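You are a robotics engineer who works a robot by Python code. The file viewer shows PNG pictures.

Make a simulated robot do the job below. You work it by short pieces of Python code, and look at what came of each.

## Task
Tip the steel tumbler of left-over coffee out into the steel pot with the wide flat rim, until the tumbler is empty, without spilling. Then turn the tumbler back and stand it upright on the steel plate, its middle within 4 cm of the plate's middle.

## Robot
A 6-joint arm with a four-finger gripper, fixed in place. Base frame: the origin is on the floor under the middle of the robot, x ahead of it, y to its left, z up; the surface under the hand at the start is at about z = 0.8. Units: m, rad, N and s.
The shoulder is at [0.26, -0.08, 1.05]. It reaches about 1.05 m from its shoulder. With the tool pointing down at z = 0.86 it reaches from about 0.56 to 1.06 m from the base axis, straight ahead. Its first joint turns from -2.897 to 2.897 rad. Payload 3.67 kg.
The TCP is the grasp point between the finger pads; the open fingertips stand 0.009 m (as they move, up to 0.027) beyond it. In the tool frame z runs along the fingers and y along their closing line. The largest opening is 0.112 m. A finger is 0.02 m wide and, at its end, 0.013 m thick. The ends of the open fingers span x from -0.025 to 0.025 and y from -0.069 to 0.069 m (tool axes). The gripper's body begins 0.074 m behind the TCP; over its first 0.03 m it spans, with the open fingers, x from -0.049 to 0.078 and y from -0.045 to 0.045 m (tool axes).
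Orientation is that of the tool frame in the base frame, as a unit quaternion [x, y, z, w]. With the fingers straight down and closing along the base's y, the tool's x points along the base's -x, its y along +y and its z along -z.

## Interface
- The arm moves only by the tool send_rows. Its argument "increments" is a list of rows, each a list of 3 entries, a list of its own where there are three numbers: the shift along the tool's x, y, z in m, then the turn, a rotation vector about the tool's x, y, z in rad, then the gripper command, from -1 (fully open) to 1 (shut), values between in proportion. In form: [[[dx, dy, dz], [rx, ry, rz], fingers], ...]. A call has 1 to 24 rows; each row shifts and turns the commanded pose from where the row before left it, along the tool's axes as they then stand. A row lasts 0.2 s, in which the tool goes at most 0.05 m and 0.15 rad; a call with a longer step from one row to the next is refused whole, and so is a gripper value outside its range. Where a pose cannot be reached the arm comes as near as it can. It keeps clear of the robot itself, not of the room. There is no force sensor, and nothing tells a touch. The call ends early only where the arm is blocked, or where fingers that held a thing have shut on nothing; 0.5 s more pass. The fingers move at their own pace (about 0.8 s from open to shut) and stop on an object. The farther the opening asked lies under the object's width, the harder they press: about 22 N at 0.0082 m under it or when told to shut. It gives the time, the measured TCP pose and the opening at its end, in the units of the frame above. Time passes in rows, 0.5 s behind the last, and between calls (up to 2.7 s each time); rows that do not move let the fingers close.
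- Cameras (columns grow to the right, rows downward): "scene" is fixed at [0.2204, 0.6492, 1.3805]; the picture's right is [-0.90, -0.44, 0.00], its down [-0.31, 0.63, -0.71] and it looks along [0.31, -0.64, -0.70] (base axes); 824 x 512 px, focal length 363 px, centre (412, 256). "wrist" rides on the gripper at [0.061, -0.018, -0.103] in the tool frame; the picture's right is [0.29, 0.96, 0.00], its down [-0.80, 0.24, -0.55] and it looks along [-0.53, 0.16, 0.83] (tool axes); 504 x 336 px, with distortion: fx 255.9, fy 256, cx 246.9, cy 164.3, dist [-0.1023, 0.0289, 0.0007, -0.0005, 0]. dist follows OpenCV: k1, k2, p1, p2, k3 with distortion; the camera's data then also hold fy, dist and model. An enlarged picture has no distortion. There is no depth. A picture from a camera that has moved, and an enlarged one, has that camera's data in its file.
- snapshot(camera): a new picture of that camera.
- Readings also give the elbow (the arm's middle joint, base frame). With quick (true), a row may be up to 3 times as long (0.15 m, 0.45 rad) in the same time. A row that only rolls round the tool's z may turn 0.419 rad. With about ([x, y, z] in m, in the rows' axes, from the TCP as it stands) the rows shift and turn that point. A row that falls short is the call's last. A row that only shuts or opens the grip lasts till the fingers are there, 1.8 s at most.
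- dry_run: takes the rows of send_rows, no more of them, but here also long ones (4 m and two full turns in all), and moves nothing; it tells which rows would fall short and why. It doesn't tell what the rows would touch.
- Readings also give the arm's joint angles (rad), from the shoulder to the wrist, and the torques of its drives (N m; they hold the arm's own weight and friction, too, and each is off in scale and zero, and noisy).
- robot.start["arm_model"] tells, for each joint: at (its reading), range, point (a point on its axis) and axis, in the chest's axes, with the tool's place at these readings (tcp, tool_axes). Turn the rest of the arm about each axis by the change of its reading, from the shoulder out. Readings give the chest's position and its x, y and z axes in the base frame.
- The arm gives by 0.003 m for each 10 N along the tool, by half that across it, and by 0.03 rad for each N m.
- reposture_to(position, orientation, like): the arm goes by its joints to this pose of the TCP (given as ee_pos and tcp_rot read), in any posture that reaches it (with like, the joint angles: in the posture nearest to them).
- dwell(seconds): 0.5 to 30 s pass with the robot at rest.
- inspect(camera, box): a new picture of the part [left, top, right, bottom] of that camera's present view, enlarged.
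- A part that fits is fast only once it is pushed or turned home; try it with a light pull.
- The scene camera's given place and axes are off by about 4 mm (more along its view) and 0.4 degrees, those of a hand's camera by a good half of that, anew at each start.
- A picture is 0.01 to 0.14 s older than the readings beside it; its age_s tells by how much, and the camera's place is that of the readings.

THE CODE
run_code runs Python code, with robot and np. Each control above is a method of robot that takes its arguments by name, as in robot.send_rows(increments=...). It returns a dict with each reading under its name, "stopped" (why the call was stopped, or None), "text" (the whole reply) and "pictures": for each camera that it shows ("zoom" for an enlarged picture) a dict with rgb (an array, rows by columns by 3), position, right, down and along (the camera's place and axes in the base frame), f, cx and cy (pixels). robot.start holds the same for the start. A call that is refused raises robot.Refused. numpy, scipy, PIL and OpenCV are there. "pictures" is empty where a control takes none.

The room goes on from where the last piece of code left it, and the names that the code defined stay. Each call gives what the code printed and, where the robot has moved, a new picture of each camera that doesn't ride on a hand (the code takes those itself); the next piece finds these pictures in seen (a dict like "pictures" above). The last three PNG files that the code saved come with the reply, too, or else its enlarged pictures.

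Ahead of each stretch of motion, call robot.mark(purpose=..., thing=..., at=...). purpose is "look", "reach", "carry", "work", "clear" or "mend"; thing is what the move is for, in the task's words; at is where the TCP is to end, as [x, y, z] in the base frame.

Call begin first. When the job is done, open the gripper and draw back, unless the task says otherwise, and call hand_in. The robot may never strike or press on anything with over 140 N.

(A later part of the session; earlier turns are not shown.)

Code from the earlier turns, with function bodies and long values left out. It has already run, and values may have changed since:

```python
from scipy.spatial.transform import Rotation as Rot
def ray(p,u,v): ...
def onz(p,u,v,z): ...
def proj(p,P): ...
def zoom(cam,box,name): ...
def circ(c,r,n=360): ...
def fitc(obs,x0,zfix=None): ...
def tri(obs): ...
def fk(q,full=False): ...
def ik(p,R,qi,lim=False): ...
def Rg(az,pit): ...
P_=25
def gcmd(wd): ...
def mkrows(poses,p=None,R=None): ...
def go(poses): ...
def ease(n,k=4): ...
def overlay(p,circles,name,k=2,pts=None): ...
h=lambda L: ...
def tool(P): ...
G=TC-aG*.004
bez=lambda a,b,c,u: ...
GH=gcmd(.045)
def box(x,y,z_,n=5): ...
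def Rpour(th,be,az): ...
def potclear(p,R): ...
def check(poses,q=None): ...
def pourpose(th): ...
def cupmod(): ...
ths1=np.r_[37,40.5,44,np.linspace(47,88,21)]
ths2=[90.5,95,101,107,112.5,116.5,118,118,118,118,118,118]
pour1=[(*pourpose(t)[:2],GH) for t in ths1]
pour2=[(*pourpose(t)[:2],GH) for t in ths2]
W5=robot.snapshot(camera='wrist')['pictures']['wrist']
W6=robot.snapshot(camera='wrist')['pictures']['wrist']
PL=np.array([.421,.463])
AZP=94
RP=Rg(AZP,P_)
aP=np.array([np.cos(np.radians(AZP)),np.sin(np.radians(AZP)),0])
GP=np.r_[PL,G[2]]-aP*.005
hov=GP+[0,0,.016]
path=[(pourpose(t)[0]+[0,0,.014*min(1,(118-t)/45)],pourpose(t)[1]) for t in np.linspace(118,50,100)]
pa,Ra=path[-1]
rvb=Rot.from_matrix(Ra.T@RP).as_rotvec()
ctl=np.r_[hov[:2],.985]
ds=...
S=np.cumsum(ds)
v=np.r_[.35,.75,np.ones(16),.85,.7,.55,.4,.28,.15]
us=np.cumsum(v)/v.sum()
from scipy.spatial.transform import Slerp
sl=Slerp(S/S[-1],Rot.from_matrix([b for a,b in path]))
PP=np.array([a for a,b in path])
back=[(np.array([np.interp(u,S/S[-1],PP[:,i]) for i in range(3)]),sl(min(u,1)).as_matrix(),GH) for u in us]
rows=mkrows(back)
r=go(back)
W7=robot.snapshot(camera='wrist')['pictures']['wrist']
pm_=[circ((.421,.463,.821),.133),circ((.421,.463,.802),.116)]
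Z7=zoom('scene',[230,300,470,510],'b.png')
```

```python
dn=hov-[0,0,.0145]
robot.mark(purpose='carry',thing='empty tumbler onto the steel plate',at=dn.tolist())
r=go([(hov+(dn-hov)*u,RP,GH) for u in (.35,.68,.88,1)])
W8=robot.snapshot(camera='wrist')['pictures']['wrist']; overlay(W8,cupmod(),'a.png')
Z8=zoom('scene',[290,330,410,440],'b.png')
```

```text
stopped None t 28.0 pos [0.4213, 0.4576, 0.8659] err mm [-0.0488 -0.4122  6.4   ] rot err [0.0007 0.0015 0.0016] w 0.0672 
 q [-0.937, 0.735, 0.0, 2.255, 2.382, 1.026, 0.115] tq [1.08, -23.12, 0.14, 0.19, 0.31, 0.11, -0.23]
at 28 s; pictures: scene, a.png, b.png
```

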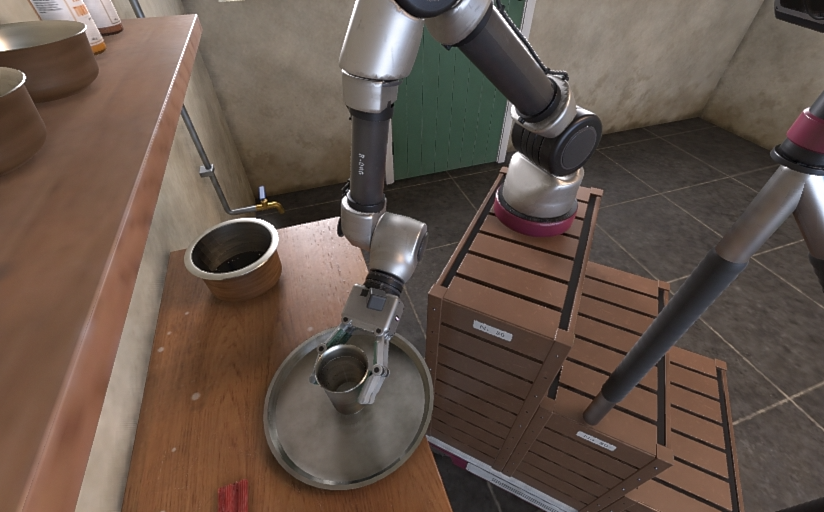

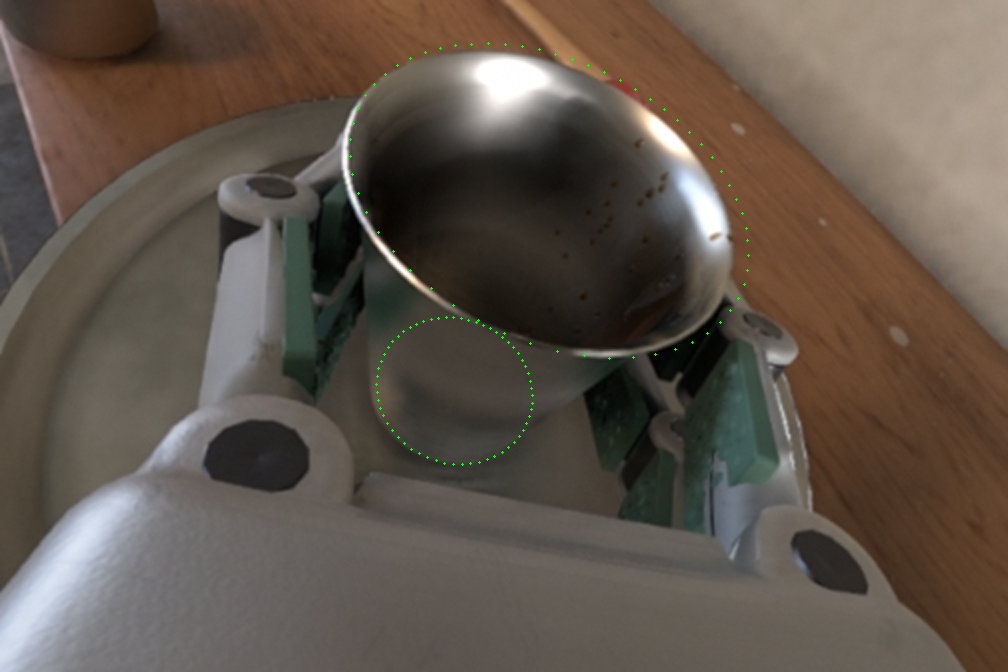

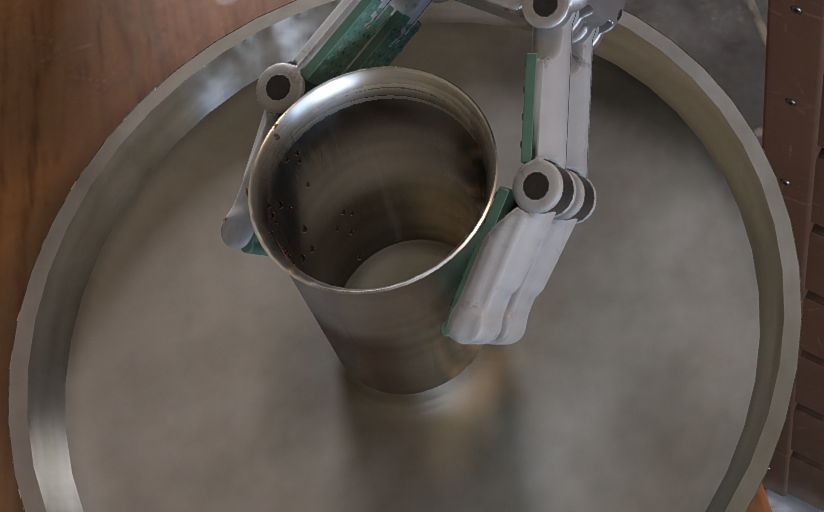

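```python
end=dn-aP*.085+[0,0,.14]
ret=[(dn,RP,-1)]+[(bez(dn,dn-RP[:,2]*.08,end,u),RP,-1) for u in ease(9,3)]
check(ret); d=robot.dry_run(increments=mkrows(ret)); print(d['text'])
if 'every row is in reach' in d['text']:
    robot.mark(purpose='clear',thing='tumbler standing on the steel plate',at=end.tolist())
    r=go(ret)
    W9=robot.snapshot(camera='wrist')['pictures']['wrist']; overlay(W9,[],'a.png')
    Z9=zoom('scene',[230,300,470,510],'b.png'); Zp3=zoom('scene',[170,200,370,350],'c.png')
```

```text
[0.4213 0.458  0.8595] tilt 0.3 pot 0.199 low 0.799 [-0.94  0.75  2.24  2.39  1.03  0.11] 0.109
[0.4217 0.4534 0.8618] tilt 0.3 pot 0.199 low 0.801 [-0.93  0.75  2.26  2.38  1.03  0.11] 0.109
[0.4225 0.4417 0.8685] tilt 0.3 pot 0.199 low 0.808 [-0.91  0.72  2.28  2.36  1.04  0.1 ] 0.108
[0.4237 0.4247 0.8818] tilt 0.3 pot 0.196 low 0.821 [-0.88  0.68  2.33  2.33  1.04  0.11] 0.106
[0.4249 0.4079 0.9006] tilt 0.3 pot 0.194 low 0.84 [-0.85  0.62  2.37  2.29  1.03  0.13] 0.103
[0.4258 0.3942 0.9232] tilt 0.3 pot 0.193 low 0.863 [-0.83  0.54  2.4   2.25  1.    0.17] 0.099
[0.4265 0.3836 0.9495] tilt 0.3 pot 0.196 low 0.889 [-0.81  0.45  2.42  2.19  0.96  0.25] 0.094
[0.427  0.377  0.9754] tilt 0.3 pot 0.202 low 0.915 [-0.81  0.36  2.42  2.13  0.91  0.33] 0.09
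[0.4272 0.3741 0.9927] tilt 0.3 pot 0.208 low 0.932 [-0.81  0.3   2.42  2.09  0.88  0.4 ] 0.088
[0.4273 0.3732 0.9995] tilt 0.3 pot 0.21 low 0.939 [-0.81  0.28  2.42  2.08  0.87  0.43] 0.087
every row is in reach
stopped None t 32.0 pos [0.4268, 0.3729, 1.0004] err mm [-0.4781 -0.3192  0.9   ] rot err [-0.0004 -0.0012  0.0032] w 0.1117 
 q [-0.812, 0.264, 0.0, 2.419, 2.066, 0.862, 0.442] tq [0.68, -18.29, 0.34, -4.75, 0.78, 1.75, -0.25]
at 32 s; pictures: scene, a.png, b.png, c.png
```

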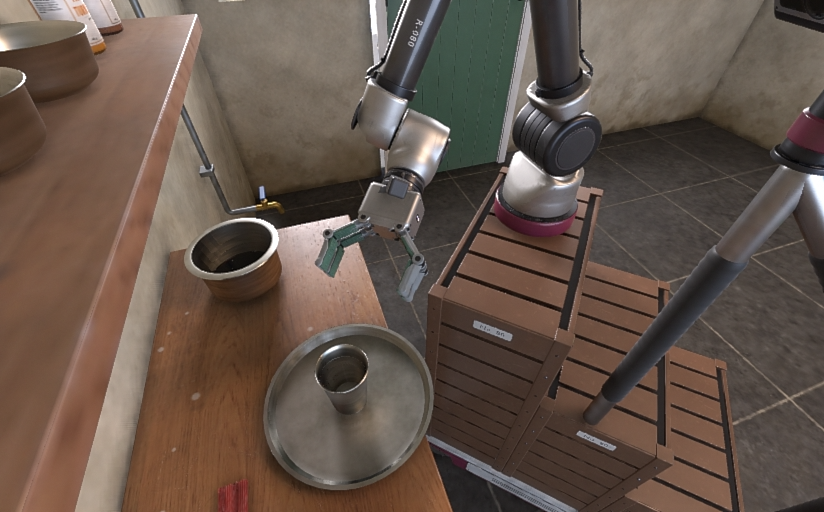

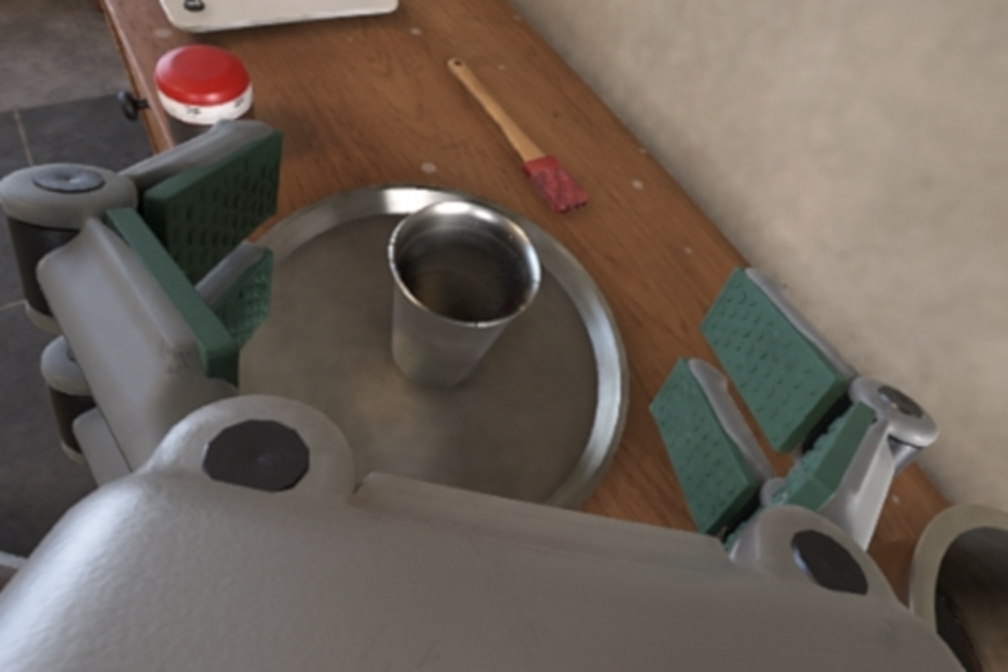

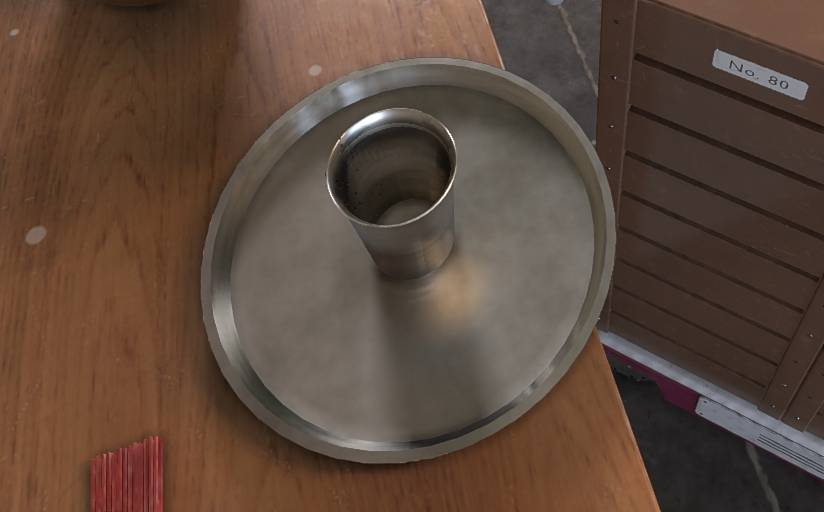

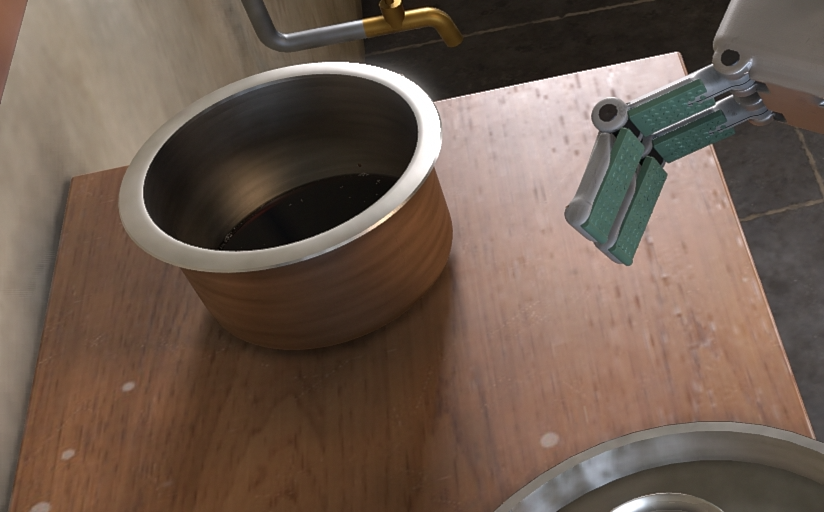

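```python
a_=[(326,175),(335,145),(360,120),(400,108),(435,118),(455,145),(455,177),(438,205),(410,222),(380,228),(350,219),(332,198)]
b_=h([(387,253),(398,224),(425,205),(456,199),(495,209),(525,234),(541,270),(533,302),(508,321),(475,328),(435,317),(402,290)])
x,e=fitc([(Z9,a_),(W9,b_)],[.42,.46,.9,.04]); print(x,e,'off centre',np.hypot(*(x[:2]-PL)))
```

```text
[0.4218 0.4623 0.9068 0.038 ] 0.0008 off centre 0.0010630145812735045
at 32 s; pictures: none, as the robot has not moved
```

Request:
hand_in()

```text
Handed in.
```

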